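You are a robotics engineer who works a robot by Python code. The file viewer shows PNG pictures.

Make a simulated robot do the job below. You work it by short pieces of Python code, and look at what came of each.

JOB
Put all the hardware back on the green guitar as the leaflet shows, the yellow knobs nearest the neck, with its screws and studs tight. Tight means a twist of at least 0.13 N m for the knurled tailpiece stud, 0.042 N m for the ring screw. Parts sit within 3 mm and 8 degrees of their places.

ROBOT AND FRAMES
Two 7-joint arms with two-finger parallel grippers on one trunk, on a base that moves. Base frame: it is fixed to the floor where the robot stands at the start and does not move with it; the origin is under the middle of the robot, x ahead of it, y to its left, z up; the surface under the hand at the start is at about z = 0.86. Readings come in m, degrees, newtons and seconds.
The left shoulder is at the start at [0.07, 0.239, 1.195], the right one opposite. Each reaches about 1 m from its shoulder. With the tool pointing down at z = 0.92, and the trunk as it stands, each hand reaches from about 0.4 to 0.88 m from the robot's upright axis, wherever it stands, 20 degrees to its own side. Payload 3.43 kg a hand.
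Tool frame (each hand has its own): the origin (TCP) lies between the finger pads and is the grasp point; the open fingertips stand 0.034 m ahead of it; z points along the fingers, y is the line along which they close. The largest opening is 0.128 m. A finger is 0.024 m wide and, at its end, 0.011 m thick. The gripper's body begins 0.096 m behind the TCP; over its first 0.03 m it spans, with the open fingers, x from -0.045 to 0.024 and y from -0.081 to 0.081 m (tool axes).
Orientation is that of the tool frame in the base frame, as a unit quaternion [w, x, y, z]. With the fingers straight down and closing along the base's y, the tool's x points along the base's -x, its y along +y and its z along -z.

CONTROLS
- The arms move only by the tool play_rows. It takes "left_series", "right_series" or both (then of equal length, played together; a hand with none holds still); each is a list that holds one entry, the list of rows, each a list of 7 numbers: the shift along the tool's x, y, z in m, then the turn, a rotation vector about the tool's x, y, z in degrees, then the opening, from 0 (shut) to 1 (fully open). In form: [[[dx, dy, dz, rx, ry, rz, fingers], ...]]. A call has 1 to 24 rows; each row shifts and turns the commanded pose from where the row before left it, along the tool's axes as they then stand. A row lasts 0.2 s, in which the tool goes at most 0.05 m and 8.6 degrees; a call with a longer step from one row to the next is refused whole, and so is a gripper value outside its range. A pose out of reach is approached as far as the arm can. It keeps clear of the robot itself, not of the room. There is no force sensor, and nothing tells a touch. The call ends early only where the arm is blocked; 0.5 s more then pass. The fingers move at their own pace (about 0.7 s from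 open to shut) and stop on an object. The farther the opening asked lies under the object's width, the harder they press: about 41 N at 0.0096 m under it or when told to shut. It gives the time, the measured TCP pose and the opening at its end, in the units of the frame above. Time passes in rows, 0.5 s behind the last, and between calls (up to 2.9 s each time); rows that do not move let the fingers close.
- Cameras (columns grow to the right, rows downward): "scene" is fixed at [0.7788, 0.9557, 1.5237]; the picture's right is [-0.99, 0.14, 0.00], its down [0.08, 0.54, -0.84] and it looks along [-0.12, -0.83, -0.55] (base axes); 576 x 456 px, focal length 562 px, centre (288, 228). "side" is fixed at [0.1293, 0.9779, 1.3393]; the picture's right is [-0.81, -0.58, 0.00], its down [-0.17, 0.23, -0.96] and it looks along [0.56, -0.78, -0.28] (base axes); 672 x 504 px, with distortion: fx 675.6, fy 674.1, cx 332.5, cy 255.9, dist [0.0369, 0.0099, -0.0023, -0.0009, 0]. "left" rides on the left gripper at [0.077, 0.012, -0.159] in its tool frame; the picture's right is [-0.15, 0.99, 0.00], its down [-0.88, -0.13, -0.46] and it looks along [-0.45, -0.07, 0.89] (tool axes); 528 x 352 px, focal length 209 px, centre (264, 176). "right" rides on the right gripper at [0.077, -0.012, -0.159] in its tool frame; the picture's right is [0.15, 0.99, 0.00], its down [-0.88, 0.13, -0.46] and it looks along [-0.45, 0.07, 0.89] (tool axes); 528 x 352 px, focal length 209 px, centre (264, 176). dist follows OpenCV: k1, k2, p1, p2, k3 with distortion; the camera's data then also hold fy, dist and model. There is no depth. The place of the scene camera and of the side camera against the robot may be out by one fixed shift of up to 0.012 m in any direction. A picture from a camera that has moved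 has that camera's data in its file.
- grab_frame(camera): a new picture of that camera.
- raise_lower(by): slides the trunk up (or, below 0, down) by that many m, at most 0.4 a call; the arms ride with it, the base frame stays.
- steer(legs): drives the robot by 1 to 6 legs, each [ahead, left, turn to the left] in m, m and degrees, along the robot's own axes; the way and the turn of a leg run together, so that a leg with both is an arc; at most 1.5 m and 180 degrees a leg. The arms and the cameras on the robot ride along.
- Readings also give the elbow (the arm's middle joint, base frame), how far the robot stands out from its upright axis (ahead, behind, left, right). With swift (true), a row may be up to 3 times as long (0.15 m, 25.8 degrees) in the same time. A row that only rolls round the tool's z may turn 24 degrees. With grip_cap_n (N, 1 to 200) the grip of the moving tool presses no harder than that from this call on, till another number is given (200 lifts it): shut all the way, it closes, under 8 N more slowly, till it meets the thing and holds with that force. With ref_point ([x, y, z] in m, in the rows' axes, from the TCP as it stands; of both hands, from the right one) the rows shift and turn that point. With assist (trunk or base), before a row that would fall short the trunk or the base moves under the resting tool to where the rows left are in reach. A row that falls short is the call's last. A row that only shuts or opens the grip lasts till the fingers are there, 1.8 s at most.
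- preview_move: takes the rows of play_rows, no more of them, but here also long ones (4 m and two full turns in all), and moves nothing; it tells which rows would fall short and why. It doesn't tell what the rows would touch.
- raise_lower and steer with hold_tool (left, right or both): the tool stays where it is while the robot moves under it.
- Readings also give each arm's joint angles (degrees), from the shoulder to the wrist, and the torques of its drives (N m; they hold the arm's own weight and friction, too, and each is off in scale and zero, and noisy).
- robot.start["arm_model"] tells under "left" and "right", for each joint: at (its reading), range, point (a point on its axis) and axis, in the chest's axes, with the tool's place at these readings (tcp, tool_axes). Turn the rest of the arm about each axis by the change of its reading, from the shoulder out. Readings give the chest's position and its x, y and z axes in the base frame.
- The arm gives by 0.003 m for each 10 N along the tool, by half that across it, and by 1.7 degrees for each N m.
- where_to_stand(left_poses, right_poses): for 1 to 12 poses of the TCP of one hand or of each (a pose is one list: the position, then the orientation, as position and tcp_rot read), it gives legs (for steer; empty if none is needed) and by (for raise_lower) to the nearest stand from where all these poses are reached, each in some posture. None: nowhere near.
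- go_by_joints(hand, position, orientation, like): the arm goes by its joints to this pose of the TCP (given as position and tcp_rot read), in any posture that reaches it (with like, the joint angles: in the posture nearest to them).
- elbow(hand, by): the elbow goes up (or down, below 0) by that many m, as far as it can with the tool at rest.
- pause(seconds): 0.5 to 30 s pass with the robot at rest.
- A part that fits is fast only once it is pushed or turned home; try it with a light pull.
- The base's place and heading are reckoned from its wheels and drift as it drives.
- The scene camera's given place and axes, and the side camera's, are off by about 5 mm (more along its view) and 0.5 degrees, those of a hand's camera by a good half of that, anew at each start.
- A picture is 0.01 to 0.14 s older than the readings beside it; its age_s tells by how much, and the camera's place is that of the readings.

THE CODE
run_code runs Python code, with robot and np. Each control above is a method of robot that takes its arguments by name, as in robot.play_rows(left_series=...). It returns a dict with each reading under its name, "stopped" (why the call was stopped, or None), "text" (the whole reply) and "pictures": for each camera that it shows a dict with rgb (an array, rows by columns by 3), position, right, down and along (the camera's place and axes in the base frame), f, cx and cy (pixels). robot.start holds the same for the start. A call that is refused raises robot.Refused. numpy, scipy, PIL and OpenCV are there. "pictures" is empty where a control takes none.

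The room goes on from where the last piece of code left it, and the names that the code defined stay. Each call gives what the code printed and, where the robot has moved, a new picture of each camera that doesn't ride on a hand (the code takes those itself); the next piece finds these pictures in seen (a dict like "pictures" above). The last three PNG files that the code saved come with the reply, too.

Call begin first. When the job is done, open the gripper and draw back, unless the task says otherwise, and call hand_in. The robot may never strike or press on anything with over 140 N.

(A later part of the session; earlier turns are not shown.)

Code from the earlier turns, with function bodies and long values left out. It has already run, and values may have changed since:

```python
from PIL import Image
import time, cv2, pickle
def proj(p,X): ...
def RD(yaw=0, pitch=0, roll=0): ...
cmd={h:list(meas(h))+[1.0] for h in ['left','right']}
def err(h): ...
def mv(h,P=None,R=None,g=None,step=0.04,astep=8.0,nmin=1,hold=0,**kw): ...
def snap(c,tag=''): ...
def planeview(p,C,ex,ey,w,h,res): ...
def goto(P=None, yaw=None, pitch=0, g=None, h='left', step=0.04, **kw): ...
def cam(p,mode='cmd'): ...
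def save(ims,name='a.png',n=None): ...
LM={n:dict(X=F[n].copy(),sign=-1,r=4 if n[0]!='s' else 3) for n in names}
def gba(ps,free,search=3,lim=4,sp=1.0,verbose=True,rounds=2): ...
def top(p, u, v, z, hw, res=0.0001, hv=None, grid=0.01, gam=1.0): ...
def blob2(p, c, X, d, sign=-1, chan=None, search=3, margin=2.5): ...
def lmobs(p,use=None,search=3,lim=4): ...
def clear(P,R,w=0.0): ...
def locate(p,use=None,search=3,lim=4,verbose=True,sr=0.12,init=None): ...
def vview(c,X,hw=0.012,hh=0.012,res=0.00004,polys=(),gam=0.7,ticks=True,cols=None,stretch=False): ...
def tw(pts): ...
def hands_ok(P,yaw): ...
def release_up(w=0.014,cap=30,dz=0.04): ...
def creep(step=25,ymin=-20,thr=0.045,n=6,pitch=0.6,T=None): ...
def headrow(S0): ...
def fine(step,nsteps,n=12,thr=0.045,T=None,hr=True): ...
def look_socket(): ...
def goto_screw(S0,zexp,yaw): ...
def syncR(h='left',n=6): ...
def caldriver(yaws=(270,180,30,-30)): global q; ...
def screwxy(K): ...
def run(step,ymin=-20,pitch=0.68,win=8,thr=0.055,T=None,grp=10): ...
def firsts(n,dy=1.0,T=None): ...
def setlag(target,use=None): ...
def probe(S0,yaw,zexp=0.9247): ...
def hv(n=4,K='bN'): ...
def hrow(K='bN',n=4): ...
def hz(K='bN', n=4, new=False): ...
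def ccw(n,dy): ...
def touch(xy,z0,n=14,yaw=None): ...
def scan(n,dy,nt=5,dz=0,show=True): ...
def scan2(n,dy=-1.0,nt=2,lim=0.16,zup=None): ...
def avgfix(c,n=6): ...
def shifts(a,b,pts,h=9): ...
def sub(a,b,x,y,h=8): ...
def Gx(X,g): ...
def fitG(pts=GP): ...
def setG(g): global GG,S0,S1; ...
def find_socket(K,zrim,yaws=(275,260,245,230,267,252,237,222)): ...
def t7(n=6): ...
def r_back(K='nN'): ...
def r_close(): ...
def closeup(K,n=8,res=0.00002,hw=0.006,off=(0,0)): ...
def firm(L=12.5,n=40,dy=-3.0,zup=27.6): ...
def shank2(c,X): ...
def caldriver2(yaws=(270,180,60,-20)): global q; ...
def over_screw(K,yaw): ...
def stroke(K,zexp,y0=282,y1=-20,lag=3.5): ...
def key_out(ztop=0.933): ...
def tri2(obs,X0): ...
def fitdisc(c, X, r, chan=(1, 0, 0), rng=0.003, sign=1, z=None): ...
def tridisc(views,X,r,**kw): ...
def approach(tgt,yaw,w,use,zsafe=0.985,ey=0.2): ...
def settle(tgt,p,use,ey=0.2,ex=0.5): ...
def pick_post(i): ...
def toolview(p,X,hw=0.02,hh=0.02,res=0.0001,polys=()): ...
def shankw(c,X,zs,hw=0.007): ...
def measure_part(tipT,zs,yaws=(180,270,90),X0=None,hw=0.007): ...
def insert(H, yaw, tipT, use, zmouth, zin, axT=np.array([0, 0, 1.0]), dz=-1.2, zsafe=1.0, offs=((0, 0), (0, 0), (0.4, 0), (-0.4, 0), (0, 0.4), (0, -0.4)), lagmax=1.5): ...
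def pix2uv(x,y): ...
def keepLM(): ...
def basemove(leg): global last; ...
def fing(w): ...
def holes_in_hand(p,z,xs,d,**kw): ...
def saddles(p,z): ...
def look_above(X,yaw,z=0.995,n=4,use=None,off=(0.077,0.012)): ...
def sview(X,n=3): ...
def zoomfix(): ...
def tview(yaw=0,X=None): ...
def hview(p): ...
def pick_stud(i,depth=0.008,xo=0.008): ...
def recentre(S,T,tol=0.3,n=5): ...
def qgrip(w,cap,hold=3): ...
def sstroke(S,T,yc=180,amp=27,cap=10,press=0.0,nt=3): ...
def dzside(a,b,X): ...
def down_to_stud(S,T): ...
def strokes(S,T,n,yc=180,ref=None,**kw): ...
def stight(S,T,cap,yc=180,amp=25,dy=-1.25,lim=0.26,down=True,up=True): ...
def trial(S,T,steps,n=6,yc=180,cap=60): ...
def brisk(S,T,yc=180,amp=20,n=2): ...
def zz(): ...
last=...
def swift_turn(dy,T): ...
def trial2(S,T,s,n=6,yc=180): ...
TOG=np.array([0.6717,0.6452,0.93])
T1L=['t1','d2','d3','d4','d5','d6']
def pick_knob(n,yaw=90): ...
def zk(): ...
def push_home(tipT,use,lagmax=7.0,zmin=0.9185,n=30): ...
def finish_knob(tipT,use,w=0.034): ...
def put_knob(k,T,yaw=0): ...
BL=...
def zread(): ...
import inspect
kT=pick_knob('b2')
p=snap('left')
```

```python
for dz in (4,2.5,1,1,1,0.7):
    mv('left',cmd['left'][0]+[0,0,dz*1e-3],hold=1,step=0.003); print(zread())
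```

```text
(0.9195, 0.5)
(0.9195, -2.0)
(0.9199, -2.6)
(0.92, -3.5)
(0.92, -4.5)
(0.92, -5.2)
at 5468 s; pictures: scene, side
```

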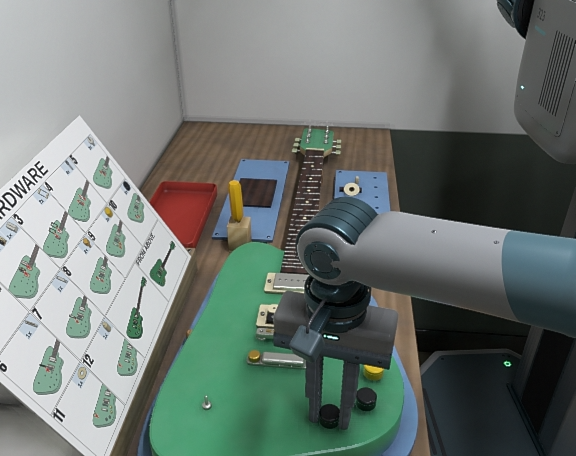

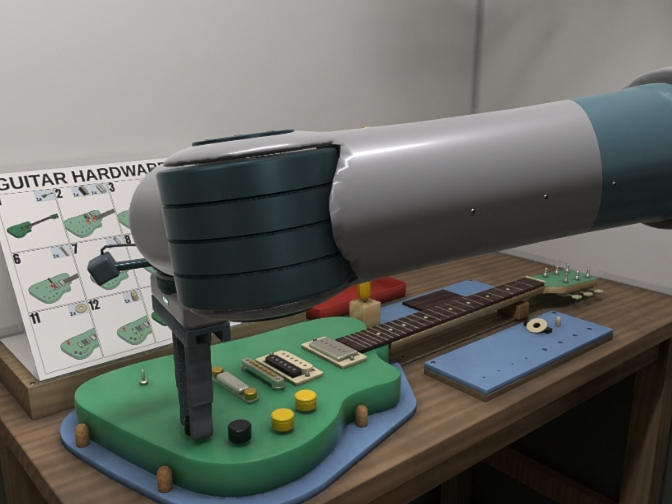

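```python
mv('left',cmd['left'][0]-[0,0,0.003],hold=1); print(zread())
release_up(0.034,41,0.06)
BL.remove('k3')
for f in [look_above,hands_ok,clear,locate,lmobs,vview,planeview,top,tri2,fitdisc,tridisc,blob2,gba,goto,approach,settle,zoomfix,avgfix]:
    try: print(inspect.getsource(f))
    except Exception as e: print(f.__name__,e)
print(TOG, list(LM.keys()))
```

```text
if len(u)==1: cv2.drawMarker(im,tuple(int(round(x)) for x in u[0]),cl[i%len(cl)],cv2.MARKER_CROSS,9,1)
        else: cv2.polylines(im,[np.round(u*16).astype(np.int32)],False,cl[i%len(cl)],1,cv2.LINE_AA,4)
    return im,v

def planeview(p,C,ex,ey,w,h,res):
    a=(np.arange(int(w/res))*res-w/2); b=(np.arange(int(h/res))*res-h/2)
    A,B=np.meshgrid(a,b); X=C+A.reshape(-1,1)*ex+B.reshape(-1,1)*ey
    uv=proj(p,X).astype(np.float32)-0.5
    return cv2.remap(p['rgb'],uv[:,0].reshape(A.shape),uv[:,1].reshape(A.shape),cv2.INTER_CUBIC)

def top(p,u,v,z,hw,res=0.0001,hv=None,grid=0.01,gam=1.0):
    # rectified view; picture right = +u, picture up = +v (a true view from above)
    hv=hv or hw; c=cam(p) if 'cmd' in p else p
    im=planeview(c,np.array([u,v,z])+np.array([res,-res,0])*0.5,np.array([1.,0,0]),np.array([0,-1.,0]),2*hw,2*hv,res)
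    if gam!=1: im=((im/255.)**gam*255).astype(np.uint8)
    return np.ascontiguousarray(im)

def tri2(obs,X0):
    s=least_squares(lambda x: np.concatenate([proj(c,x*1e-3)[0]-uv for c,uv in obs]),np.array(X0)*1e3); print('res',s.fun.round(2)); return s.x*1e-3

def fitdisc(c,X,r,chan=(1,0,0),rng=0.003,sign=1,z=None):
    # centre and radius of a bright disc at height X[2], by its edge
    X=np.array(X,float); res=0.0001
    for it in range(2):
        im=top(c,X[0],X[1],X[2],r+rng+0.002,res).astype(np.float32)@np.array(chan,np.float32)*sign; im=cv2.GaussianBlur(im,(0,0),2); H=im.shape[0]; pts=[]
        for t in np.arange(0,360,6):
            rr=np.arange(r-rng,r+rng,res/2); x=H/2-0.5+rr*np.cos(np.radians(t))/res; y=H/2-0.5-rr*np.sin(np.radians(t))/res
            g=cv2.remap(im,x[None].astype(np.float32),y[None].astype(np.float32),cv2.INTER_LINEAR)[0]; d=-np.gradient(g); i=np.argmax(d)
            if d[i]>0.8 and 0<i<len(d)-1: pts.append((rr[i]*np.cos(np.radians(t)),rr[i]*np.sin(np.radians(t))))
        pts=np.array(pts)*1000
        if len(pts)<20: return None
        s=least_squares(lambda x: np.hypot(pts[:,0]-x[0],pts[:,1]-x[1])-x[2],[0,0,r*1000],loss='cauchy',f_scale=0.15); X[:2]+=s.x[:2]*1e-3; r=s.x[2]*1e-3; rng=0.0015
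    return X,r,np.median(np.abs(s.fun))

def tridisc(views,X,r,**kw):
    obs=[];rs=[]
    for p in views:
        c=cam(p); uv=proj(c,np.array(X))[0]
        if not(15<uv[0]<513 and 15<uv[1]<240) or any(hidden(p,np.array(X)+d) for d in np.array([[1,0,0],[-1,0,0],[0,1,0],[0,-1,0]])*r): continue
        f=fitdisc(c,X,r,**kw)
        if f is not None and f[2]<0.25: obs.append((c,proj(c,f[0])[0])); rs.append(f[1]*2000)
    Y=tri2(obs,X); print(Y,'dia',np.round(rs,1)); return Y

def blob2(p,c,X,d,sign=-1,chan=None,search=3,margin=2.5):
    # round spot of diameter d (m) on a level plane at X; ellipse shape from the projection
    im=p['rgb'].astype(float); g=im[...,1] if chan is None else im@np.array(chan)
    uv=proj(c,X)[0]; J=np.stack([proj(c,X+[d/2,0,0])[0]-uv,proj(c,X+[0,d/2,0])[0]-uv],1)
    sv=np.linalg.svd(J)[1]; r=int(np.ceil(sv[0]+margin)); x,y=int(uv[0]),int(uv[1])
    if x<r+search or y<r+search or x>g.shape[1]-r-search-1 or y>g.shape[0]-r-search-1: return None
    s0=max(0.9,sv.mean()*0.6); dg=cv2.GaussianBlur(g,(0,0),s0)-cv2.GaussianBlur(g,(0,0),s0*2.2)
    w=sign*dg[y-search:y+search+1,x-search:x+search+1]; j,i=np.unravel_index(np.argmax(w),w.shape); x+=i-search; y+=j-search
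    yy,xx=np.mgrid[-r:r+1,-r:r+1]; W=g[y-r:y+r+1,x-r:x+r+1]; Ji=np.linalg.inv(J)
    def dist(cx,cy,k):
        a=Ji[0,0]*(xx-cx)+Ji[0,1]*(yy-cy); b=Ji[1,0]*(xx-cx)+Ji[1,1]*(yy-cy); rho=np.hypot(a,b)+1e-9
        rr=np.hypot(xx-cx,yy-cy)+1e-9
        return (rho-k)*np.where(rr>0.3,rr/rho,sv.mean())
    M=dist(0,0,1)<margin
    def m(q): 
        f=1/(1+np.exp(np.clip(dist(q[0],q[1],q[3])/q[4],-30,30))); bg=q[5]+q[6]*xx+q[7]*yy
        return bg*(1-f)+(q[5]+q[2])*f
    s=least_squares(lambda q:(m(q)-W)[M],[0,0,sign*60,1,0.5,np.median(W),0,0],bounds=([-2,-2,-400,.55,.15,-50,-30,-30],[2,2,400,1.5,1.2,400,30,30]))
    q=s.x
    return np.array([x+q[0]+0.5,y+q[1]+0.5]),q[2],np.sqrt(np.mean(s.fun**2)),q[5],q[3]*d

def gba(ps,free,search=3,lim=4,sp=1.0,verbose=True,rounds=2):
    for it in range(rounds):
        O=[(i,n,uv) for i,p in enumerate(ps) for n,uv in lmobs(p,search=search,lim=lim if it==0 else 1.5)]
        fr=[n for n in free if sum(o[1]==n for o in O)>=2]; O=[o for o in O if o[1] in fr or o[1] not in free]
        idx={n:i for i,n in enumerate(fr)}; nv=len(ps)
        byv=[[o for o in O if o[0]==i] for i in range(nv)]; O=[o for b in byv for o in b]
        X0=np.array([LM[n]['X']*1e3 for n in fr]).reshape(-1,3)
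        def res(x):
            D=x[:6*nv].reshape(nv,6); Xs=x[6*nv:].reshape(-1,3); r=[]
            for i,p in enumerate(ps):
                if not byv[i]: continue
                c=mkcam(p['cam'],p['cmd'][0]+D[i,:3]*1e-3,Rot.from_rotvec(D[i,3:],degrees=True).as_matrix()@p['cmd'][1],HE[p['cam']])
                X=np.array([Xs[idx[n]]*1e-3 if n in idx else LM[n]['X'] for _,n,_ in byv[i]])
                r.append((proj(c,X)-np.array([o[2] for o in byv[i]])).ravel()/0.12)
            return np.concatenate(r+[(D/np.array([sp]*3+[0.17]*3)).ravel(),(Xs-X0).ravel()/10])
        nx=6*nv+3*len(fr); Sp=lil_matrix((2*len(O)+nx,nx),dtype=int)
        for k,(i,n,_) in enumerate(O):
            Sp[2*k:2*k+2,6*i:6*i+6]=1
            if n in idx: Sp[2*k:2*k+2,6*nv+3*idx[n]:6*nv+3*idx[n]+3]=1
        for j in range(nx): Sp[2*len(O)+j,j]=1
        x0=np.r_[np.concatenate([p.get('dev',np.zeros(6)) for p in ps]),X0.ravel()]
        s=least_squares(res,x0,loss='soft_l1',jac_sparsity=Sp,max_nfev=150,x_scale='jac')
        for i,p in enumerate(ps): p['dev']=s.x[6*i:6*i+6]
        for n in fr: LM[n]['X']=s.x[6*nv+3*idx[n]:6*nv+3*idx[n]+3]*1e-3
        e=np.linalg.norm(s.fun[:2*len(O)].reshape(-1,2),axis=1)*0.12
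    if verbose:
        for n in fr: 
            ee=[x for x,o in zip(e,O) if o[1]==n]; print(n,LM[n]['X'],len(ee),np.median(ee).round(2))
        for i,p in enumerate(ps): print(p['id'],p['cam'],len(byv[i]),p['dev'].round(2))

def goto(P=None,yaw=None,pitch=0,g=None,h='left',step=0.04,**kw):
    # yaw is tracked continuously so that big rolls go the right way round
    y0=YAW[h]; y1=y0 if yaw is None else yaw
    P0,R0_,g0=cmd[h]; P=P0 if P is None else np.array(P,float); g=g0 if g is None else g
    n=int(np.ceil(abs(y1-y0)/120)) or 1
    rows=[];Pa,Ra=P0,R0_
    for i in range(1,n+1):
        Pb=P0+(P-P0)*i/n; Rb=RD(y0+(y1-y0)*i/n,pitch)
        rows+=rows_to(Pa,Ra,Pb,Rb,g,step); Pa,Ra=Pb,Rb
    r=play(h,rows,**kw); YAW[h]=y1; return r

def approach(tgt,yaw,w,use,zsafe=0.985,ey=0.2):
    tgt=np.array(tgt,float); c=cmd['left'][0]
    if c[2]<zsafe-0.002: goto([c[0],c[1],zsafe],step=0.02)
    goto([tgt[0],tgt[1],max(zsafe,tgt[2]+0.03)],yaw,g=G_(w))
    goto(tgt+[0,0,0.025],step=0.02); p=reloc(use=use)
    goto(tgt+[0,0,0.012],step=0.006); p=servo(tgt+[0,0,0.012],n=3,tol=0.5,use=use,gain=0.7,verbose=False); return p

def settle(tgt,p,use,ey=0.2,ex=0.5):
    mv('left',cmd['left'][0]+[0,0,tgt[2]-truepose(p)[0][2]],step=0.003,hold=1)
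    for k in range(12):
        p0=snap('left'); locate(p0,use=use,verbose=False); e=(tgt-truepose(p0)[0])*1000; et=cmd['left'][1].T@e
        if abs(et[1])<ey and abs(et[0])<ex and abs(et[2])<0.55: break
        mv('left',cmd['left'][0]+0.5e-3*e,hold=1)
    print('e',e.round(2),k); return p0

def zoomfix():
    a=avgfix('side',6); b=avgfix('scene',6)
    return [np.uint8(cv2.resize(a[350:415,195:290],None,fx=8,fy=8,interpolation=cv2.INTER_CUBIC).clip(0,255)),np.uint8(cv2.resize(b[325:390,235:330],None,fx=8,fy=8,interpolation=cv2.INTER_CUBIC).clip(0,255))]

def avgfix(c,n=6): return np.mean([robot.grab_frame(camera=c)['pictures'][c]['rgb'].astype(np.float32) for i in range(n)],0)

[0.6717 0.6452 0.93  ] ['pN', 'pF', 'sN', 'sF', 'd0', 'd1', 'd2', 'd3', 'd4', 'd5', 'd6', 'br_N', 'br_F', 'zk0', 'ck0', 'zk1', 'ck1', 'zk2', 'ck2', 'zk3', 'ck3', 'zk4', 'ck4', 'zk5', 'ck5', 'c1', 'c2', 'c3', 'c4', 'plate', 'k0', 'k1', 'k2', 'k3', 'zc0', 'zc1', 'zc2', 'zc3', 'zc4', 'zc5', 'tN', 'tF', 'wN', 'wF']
at 5472 s; pictures: scene, side
```

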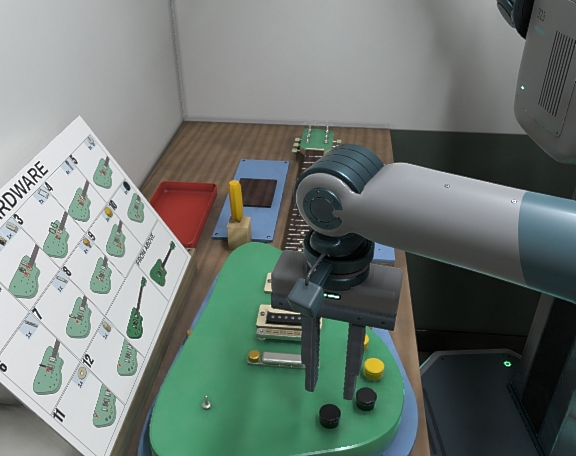

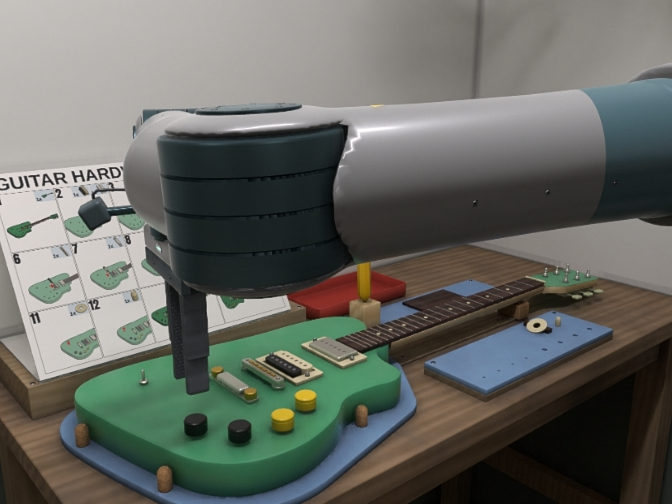

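```python
print(LM['k3'],LM['zk0'],LM['sN'],LM['tN'],LM['wN'],LM['d6'],T1L)
for yaw in (0,45,90,135,180,225,270): print(yaw,hands_ok(np.array([TOG[0],TOG[1],0.96]),yaw))
```

```text
{'X': array([0.5145, 0.6539, 0.9325]), 'sign': 1, 'd': 0.006, 'm': 2.2, 'chan': [0.6, 0.2, -0.8], 'q': 0.35} {'X': array([0.5565, 0.4815, 0.9303]), 'sign': 1, 'd': 0.005, 'm': 2.0} {'X': array([0.5409, 0.5621, 0.9213]), 'sign': -1, 'r': 3, 'd': 0.006, 'm': 1.8} {'X': array([ 0.6651, -0.1215,  0.8754]), 'sign': -1, 'd': 0.011, 'm': 1.5, 'chan': [1, 0, 0], 'q': 0.25} {'X': array([ 0.6536, -0.1481,  0.8711]), 'sign': -1, 'd': 0.007, 'm': 2.0, 'chan': [-0.6, 0, 1], 'q': 0.3} {'X': array([0.5807, 0.2743, 0.9252]), 'sign': 1, 'r': 4, 'chan': [0.4, 0.4, 0.2], 'd': 0.006, 'm': 2.6} ['t1', 'd2', 'd3', 'd4', 'd5', 'd6']
0 0.6031659434833816
45 0.6031250378098584
90 0.6027919925907554
135 0.6025772498643651
180 0.6026257073403897
225 0.6032734982862658
270 0.6104638750698861
at 5472 s; pictures: none, as the robot has not moved
```

```python
TG=[]
c=cmd['left'][0]; goto([c[0],c[1],1.02])
for yaw,off,z in ((270,0.12,1.0),(270,0.075,1.0),(225,0.075,1.0),(90,0.02,1.01),(90,0.075,1.0),(45,0.05,1.0),(0,0.02,1.01),(0,0.075,1.0)):
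    P=np.array([TOG[0],TOG[1],z])-RD(yaw)@np.array([off,0.012,0]); cl=clear(P,RD(yaw),0.034); print(yaw,off,P,round(cl,3))
```

```text
270 0.12 [0.6597 0.5252 1.    ] 0.026
270 0.075 [0.6597 0.5702 1.    ] 0.026
225 0.075 [0.6102 0.6007 1.    ] 0.026
90 0.02 [0.6837 0.6652 1.01  ] 0.036
90 0.075 [0.6837 0.7202 1.    ] 0.026
45 0.05 [0.7155 0.6721 1.    ] 0.026
0 0.02 [0.6917 0.6332 1.01  ] 0.036
0 0.075 [0.7467 0.6332 1.    ] 0.026
at 5472 s; pictures: scene, side
```

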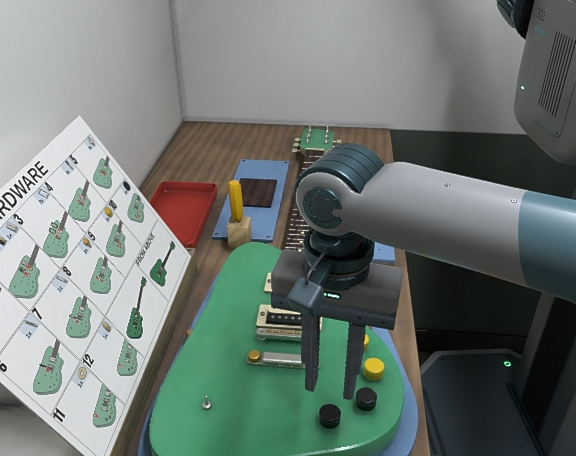

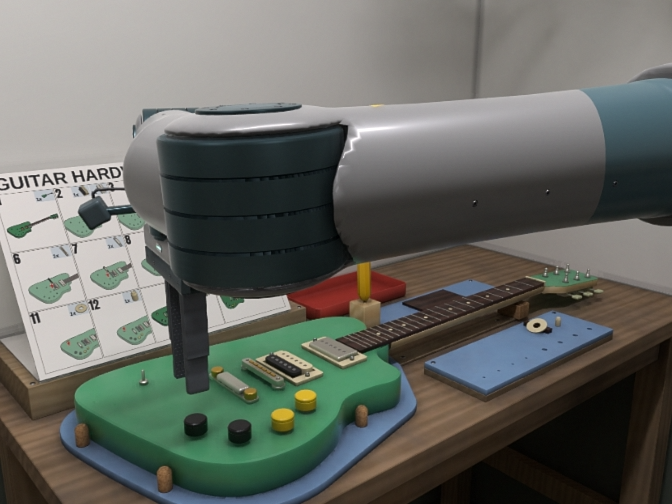

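```python
for yaw,off,z in ((270,0.075,1.0),(225,0.075,1.0),(90,0.03,1.005),(45,0.05,1.0),(0,0.03,1.005),(-25,0.04,1.0)):
    p=look_above(TOG,yaw,z=z,n=6,off=(off,0.012)); TG.append(p)
save([vview(cam(p),TOG,0.016,0.02,0.0001,polys=[[TOG]])[0] for p in TG])
from PIL import Image
Image.fromarray(np.vstack([np.hstack([p['rgb'] for p in TG[:3]]),np.hstack([p['rgb'] for p in TG[3:]])]).astype(np.uint8)).save('b.png')
```

```text
locate: too few []
dev [ 1.27  0.37 -2.64  0.05 -0.06  0.18] n 2 0 res 0.04  []
locate: too few []
locate: too few []
dev [-0.14 -0.26 -0.94  0.28  0.37  0.34] n 14 0 res 0.18  []
Traceback (most recent call last):
  File "code236", line 2, in <module>
    p=look_above(TOG,yaw,z=z,n=6,off=(off,0.012)); TG.append(p)
  File "code192", line 3, in look_above
    P=np.array([X[0],X[1],z])-RD(yaw)@np.array([off[0],off[1],0]); goto(P,yaw); mv('left',hold=1); p=avg('left',n); locate(p,use=use or BL)
                                                                   ~~~~^^^^^^^
  File "code14", line 30, in goto
    r=play(h,rows,**kw); YAW[h]=y1; return r
  File "code14", line 8, in play
    if 'every row is in reach' not in t: raise RuntimeError('preview: '+t)
                                         ^^^^^^^^^^^^^^^^^^^^^^^^^^^^^^^^^
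RuntimeError: preview: left hand would fall short: row 2, 3, 4 (row 2: joint 7 at its end (1 is at the shoulder); short by 0.004 m and 6.0 degrees; another posture of the arm reaches the last pose; with assist the robot looks for a place from which the rows are in reach)
at 5486 s; pictures: scene, side
```

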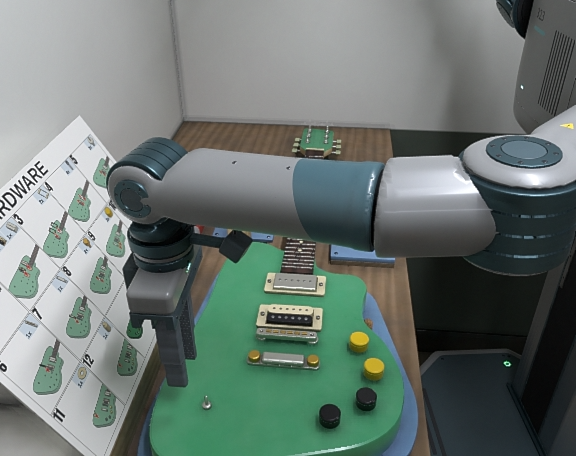

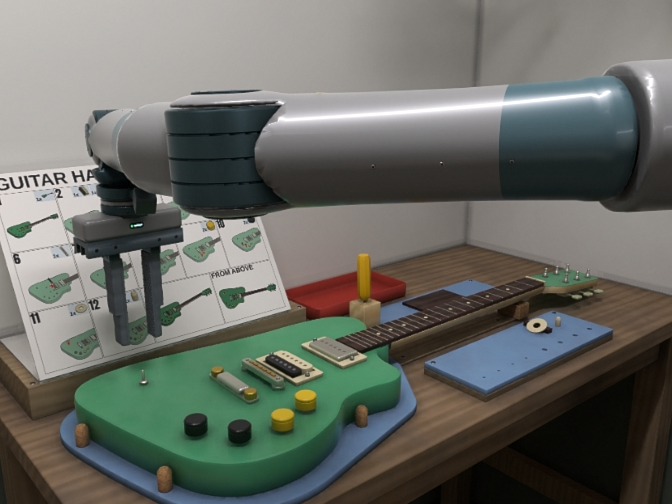

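```python
from PIL import Image
save([vview(cam(p),TOG,0.016,0.02,0.0001,polys=[[TOG]])[0] for p in TG])
Image.fromarray(np.vstack([np.hstack([p['rgb'] for p in TG[:3]]),np.hstack([p['rgb'] for p in TG[2:5]])]).astype(np.uint8)).save('b.png')
a=avgfix('side',8); b=avgfix('scene',8)
Image.fromarray(np.hstack([np.uint8(cv2.resize(a[355:400,120:165],None,fx=14,fy=14,interpolation=cv2.INTER_CUBIC).clip(0,255)),np.uint8(cv2.resize(b[380:425,185:230],None,fx=14,fy=14,interpolation=cv2.INTER_CUBIC).clip(0,255)),np.uint8(cv2.resize(b[340:430,60:150],None,fx=7,fy=7,interpolation=cv2.INTER_CUBIC).clip(0,255))])).save('c.png')
```

```text
at 5486 s; pictures: a.png, b.png, c.png
```

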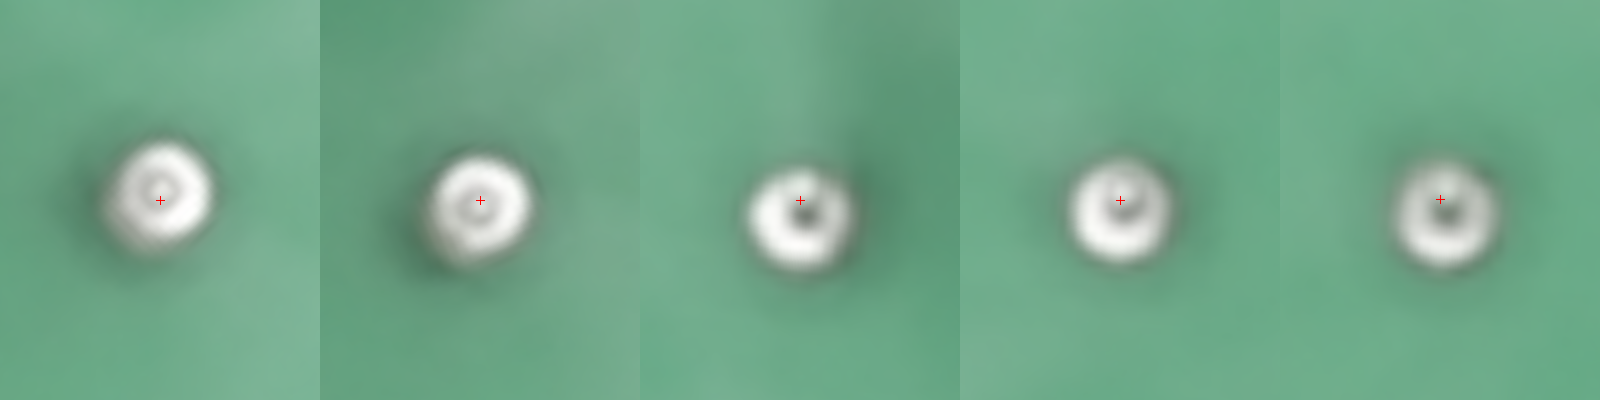

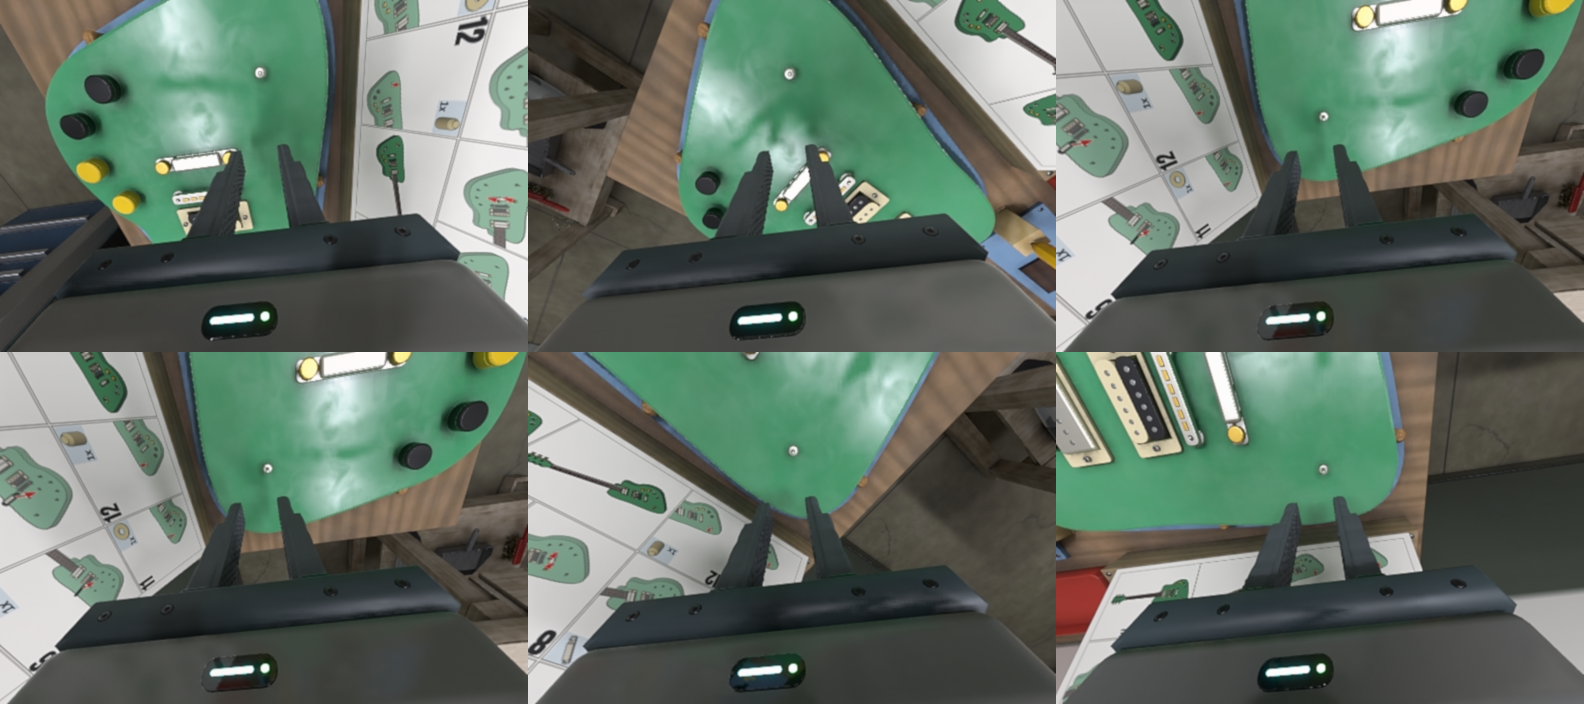

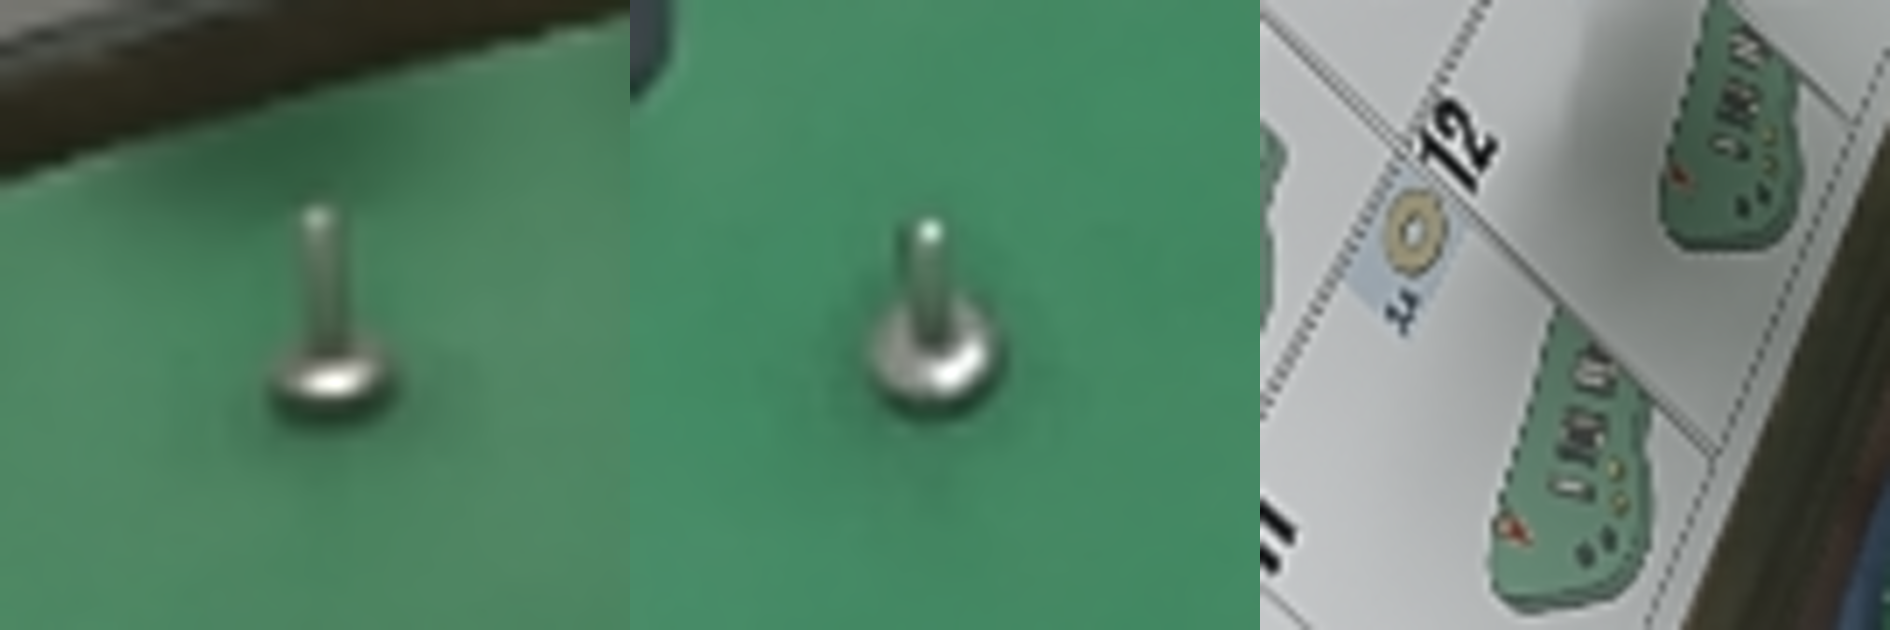

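```python
TG2=[TG[4]]
for off,z in (((0.0,0.012),1.0),((0.0,0.06),0.985),((0.01,-0.06),0.985),((0.07,0.03),0.985)):
    p=look_above(TOG,0,z=z,n=6,off=off); TG2.append(p)
save([vview(cam(p),TOG,0.016,0.02,0.0001,polys=[[TOG-[0,0,0.0117],TOG+[0,0,0.007]]])[0] for p in TG2])
c=cmd['left'][0]; goto([c[0],c[1],1.02]); goto([0.52,0.45,1.03],60); goto([0.49,0.2,1.02],90)
PL=np.array([0.4882,0.0106,0.8928]); PV=[]
for yaw,off,z in ((90,(0.075,0.012),0.965),(90,(0.0,0.09),0.965),(90,(0.0,-0.08),0.965),(0,(0.075,0.012),0.965),(0,(0.02,0.1),0.965),(0,(0.02,-0.10),0.965)):
    P=np.array([PL[0],PL[1],z])-RD(yaw)@np.array([off[0],off[1],0]); print(yaw,off,P,round(clear(P,RD(yaw),0.034),3),round(hands_ok(P,yaw),3))
```

```text
dev [-0.75  0.67  0.34  0.23  0.28  0.35] n 16 0 res 0.15  []
dev [ 1.17  0.24 -1.04  0.16  0.38  0.4 ] n 18 0 res 0.11  ['ck0']
Traceback (most recent call last):
  File "code238", line 3, in <module>
    p=look_above(TOG,0,z=z,n=6,off=off); TG2.append(p)
  File "code192", line 3, in look_above
    P=np.array([X[0],X[1],z])-RD(yaw)@np.array([off[0],off[1],0]); goto(P,yaw); mv('left',hold=1); p=avg('left',n); locate(p,use=use or BL)
                                                                   ~~~~^^^^^^^
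  File "code14", line 30, in goto
    r=play(h,rows,**kw); YAW[h]=y1; return r
  File "code14", line 8, in play
    if 'every row is in reach' not in t: raise RuntimeError('preview: '+t)
                                         ^^^^^^^^^^^^^^^^^^^^^^^^^^^^^^^^^
RuntimeError: preview: left hand would fall short: row 4 (row 4: joint 7 at its end (1 is at the shoulder); short by 0.02 m and 0.0 degrees; another posture of the arm reaches the last pose; with assist the robot looks for a place from which the rows are in reach)
at 5489 s; pictures: scene, side
```

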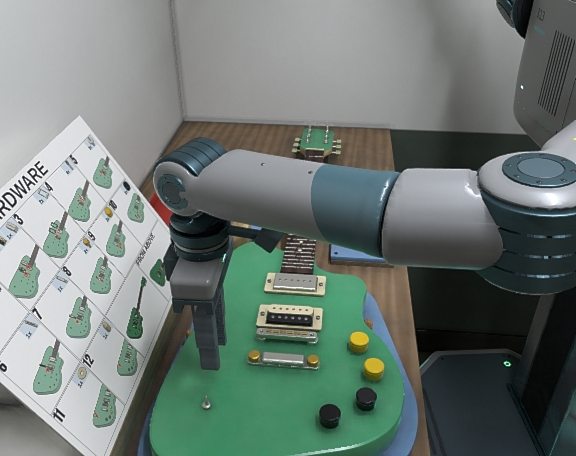

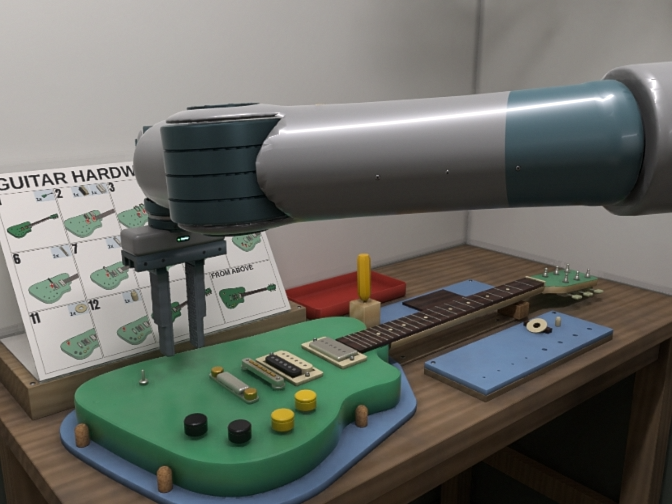

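```python
print([k for k in last.keys()]); print([v for k,v in last.items() if 'joint' in k and 'left' in k]); print([j['range'] for j in robot.start['arm_model']['left']['joints']] if 'joints' in robot.start['arm_model']['left'] else robot.start['arm_model']['left'])
for yaw,off,z in ((12,(0.0,0.012),0.99),(10,(0.0,-0.03),0.99),(10,(-0.04,0.11),0.99)):
    p=look_above(TOG,yaw,z=z,n=6,off=off); TG2.append(p)
save([vview(cam(p),TOG,0.014,0.02,0.0001,polys=[[TOG-[0,0,0.0117],TOG+[0,0,0.007]]])[0] for p in TG2])
```

```text
['stopped', 'text', 't', 'left_position', 'left_tcp_rot', 'left_gripper_width', 'left_joint angles', 'left_joint torques', 'left_elbow', 'right_position', 'right_tcp_rot', 'right_gripper_width', 'right_joint angles', 'right_joint torques', 'right_elbow', "left joints allow a turn about the tool's z of", 'trunk travel left (down, up)', 'robot x, y, heading', 'stands out', 'chest position', 'chest axes', 'pictures']
[[85.6, 47.7, -91.0, 79.5, -92.3, 85.3, -156.2], [26.19, 2.8, 10.1, -1.0, -0.23, 0.34, 0.02], [10.0, -330.0]]
{'at': [103.76, 33.85, -65.66, 109.57, -66.72, 115.1, -96.49], 'range': [[-66.0, 170.0], [-23.0, 147.0], [-147.0, 147.0], [2.0, 144.0], [-164.0, 164.0], [-115.0, 115.0], [-172.0, 172.0]], 'point': [[0.0651, 0.1632, 0.0006], [0.0651, 0.2393, 0.0006], [0.1687, 0.3109, 0.0265], [0.4232, 0.4533, 0.1037], [0.4631, 0.3652, 0.1614], [0.486, 0.1593, 0.2587], [0.4864, 0.1593, 0.2037]], 'axis': [[0.0, -1.0, -0.0001], [-0.2418, -0.0001, 0.9703], [-0.8058, -0.557, -0.2008], [0.4431, -0.3422, -0.8286], [-0.1003, 0.8996, -0.4251], [0.9935, 0.114, 0.007], [-0.0071, 0.0001, 1.0]], 'slides': [False, False, False, False, False, False, False], 'tcp': [0.4877, 0.1593, 0.0227], 'tool_axes': [[-1.0, -0.001, -0.0071], [-0.001, 1.0, -0.0001], [0.0071, -0.0001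, -1.0]]}
dev [-0.73 -1.18  0.82  0.06 -0.02  0.28] n 10 0 res 0.15  []
dev [ 0.55  0.41  0.14 -0.01  0.15  0.23] n 12 0 res 0.14  []
dev [-0.67  0.77 -0.   -0.06  0.06  0.17] n 18 0 res 0.1  []
at 5494 s; pictures: scene, side, a.png
```

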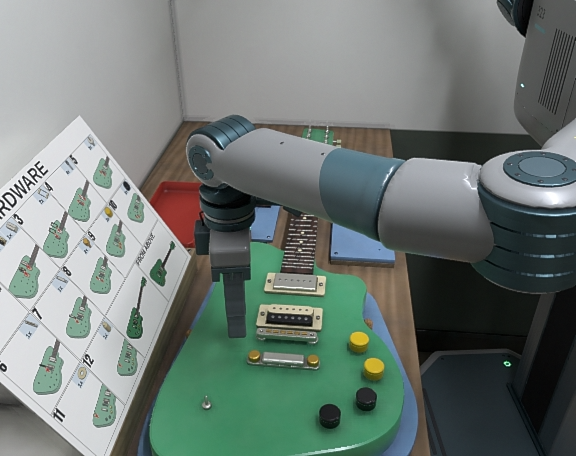

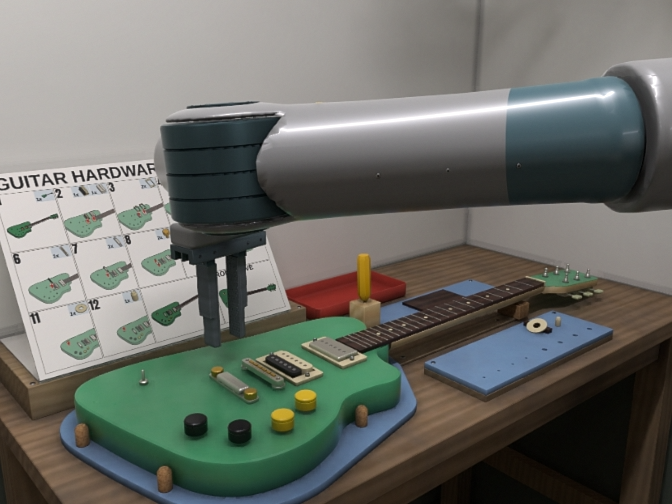

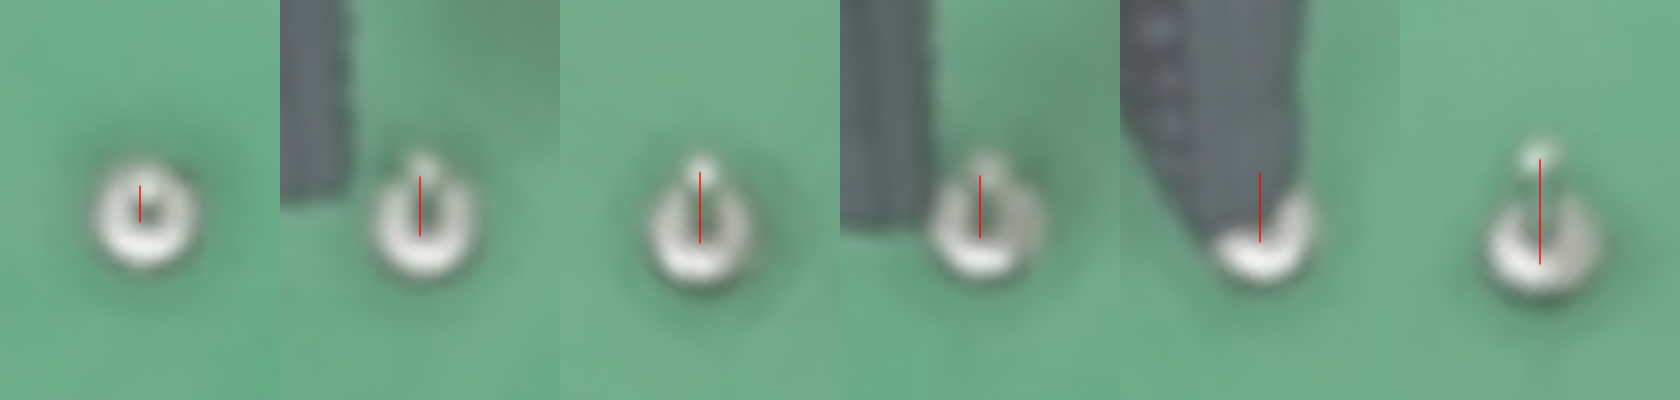

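```python
obs=[]
for i in (0,1,2,3,5):
    c=cam(TG2[i]); f=fitdisc(c,np.array([TOG[0],TOG[1],0.9205]),0.0053,chan=(2.5,-2.5,0),rng=0.002); print(f)
    if f is not None: obs.append((c,proj(c,f[0])[0]))
COL=tri2(obs,TOG); print(COL)
obs=[]
for i,px in ((1,(423-280,168)),(2,(702-560,171)),(3,(987-840,168)),(5,(1537-1400,157))):
    c=cam(TG2[i]); v=vview(c,TOG,0.014,0.02,0.0001)[1]; obs.append((v,np.array(px,float)+0.5))
LEV=tri2(obs,TOG); print(LEV)
c=cmd['left'][0]; goto([c[0],c[1],1.02]); goto([0.52,0.45,1.03],60); goto([0.49,0.2,1.02],90)
PL=np.array([0.4882,0.0106,0.8928]); PV=[]
for yaw,off,z in ((90,(0.075,0.012),0.965),(90,(0.0,0.09),0.965),(90,(0.0,-0.08),0.965),(0,(0.075,0.012),0.965),(0,(0.02,0.1),0.965),(0,(0.02,-0.10),0.965)):
    P=np.array([PL[0],PL[1],z])-RD(yaw)@np.array([off[0],off[1],0]); print(yaw,off,P,round(clear(P,RD(yaw),0.034),3),round(hands_ok(P,yaw),3))
```

```text
(array([0.6722, 0.6446, 0.9205]), np.float64(0.0057893110647040035), np.float64(0.15457359683169658))
(array([0.6724, 0.6447, 0.9205]), np.float64(0.00601527871023112), np.float64(0.2553152554895659))
(array([0.6719, 0.6452, 0.9205]), np.float64(0.0059589447568046), np.float64(0.34377662085030414))
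(array([0.6727, 0.6453, 0.9205]), np.float64(0.006315900450976813), np.float64(0.3014013121726853))
(array([0.6721, 0.6454, 0.9205]), np.float64(0.006122882369660714), np.float64(0.2465847356835793))
res [ 0.22 -0.11  0.15 -0.17 -0.1   0.38 -0.25 -0.41  0.03  0.25]
[0.6719 0.6449 0.9217]
res [ 1.    4.08  1.15 -2.11 -3.17  3.52  5.18 -3.03]
[0.6717 0.6448 0.9383]
90 (0.075, 0.012) [0.5002 0.0856 0.965 ] 0.031 0.292
90 (0.0, 0.09) [0.5782 0.0106 0.965 ] 0.001 0.284
90 (0.0, -0.08) [0.4082 0.0106 0.965 ] 0.031 0.292
0 (0.075, 0.012) [ 0.5632 -0.0014  0.965 ] 0.001 0.289
0 (0.02, 0.1) [ 0.5082 -0.0894  0.965 ] -0.024 0.288
0 (0.02, -0.1) [0.5082 0.1106 0.965 ] 0.031 0.292
at 5499 s; pictures: scene, side
```

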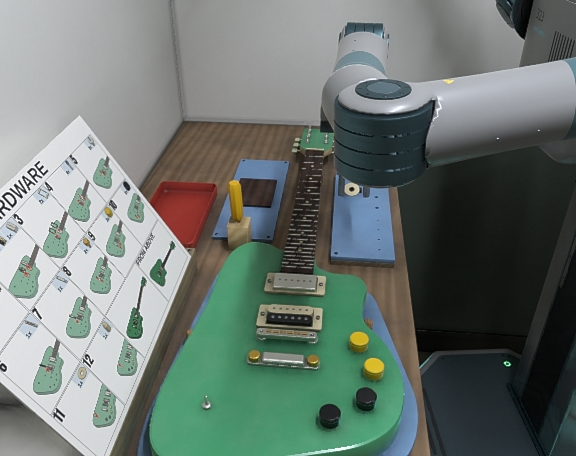

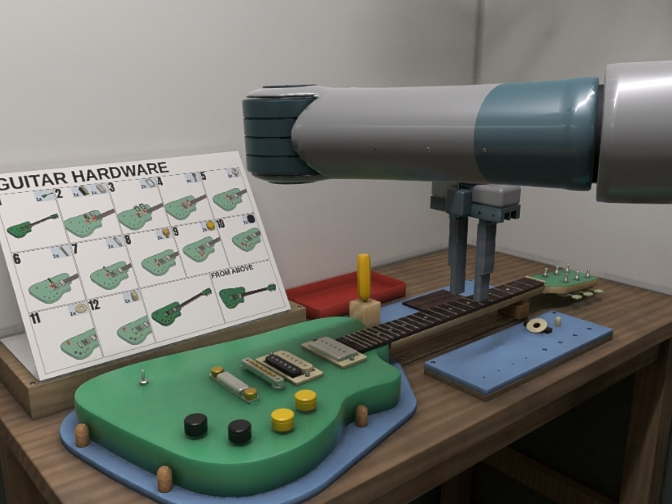

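```python
TOG=np.array([0.6719,0.6449,0.9385])
for yaw,off,z in ((90,(0.16,0.012),0.965),(90,(0.075,0.012),0.965),(90,(0.06,0.09),0.995),(90,(0.05,-0.08),0.965),(0,(-0.04,-0.02),0.965),(0,(0.02,-0.10),0.965),(0,(0.02,-0.15),0.965)):
    P=np.array([PL[0],PL[1],z])-RD(yaw)@np.array([off[0],off[1],0])
    c=cmd['left'][0]
    if c[2]<0.99: goto([c[0],c[1],0.995])
    try:
        goto([P[0],P[1],0.995],yaw); p=look_above(PL,yaw,z=z,n=6,off=off,use=T1L); PV.append(p)
    except RuntimeError as e: print(e)
save([vview(cam(p),PL+[0,-0.01,0],0.03,0.04,0.0002)[0] for p in PV])
a=avgfix('side',8); b=avgfix('scene',8)
Image.fromarray(np.hstack([np.uint8(cv2.resize(a[300:345,515:575],None,fx=14,fy=14,interpolation=cv2.INTER_CUBIC).clip(0,255)),np.uint8(cv2.resize(b[165:210,330:375],None,fx=14,fy=14,interpolation=cv2.INTER_CUBIC).clip(0,255))])).save('c.png')
```

```text
dev [ 0.06 -0.48  3.11 -0.22  0.26  0.31] n 3 36 res 0.2 0.13 ['d2']
dev [-0.73 -0.41 -0.1  -0.01  0.19  0.25] n 1 36 res 0.26 0.11 []
dev [-0.23 -0.37  0.97 -0.06  0.17  0.22] n 2 22 res 0.16 0.03 []
dev [-0.22  0.42 -1.54 -0.04  0.14  0.27] n 2 40 res 0.15 0.09 []
dev [ 0.15  0.2  -0.03  0.02  0.29  0.33] n 0 45 res  0.08 []
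dev [ 1.36  1.61  0.21 -0.03  0.4   0.37] n 3 80 res 0.32 0.07 []
dev [-0.89 -1.25 -0.42 -0.04  0.38  0.37] n 2 78 res 0.21 0.08 []
at 5522 s; pictures: scene, side, c.png
```

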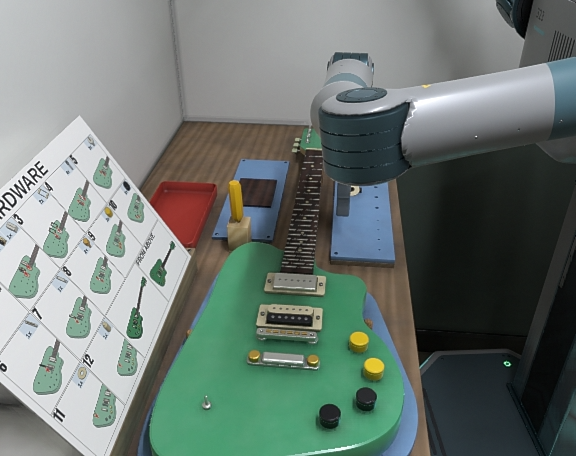

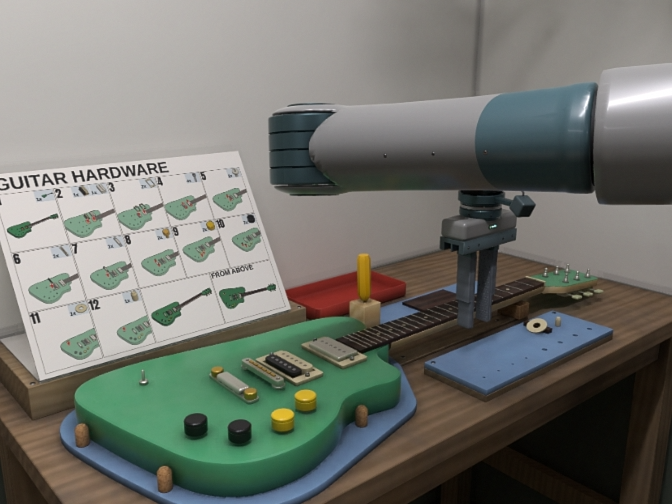

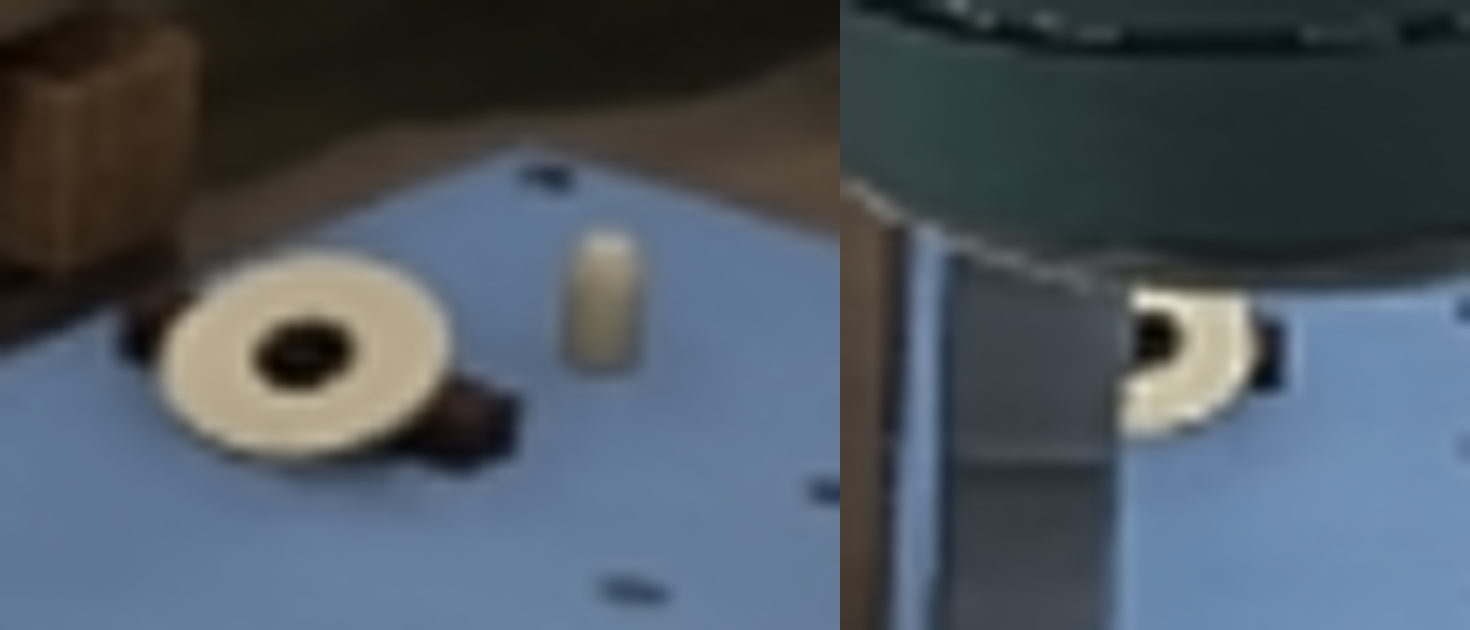

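```python
ims=[vview(cam(p),PL+[0,-0.015,0],0.042,0.042,0.0002)[0] for p in PV]
Image.fromarray(np.vstack([np.hstack(ims[:4]),np.hstack(ims[3:7])])).save('b.png')
```

```text
at 5522 s; pictures: b.png
```

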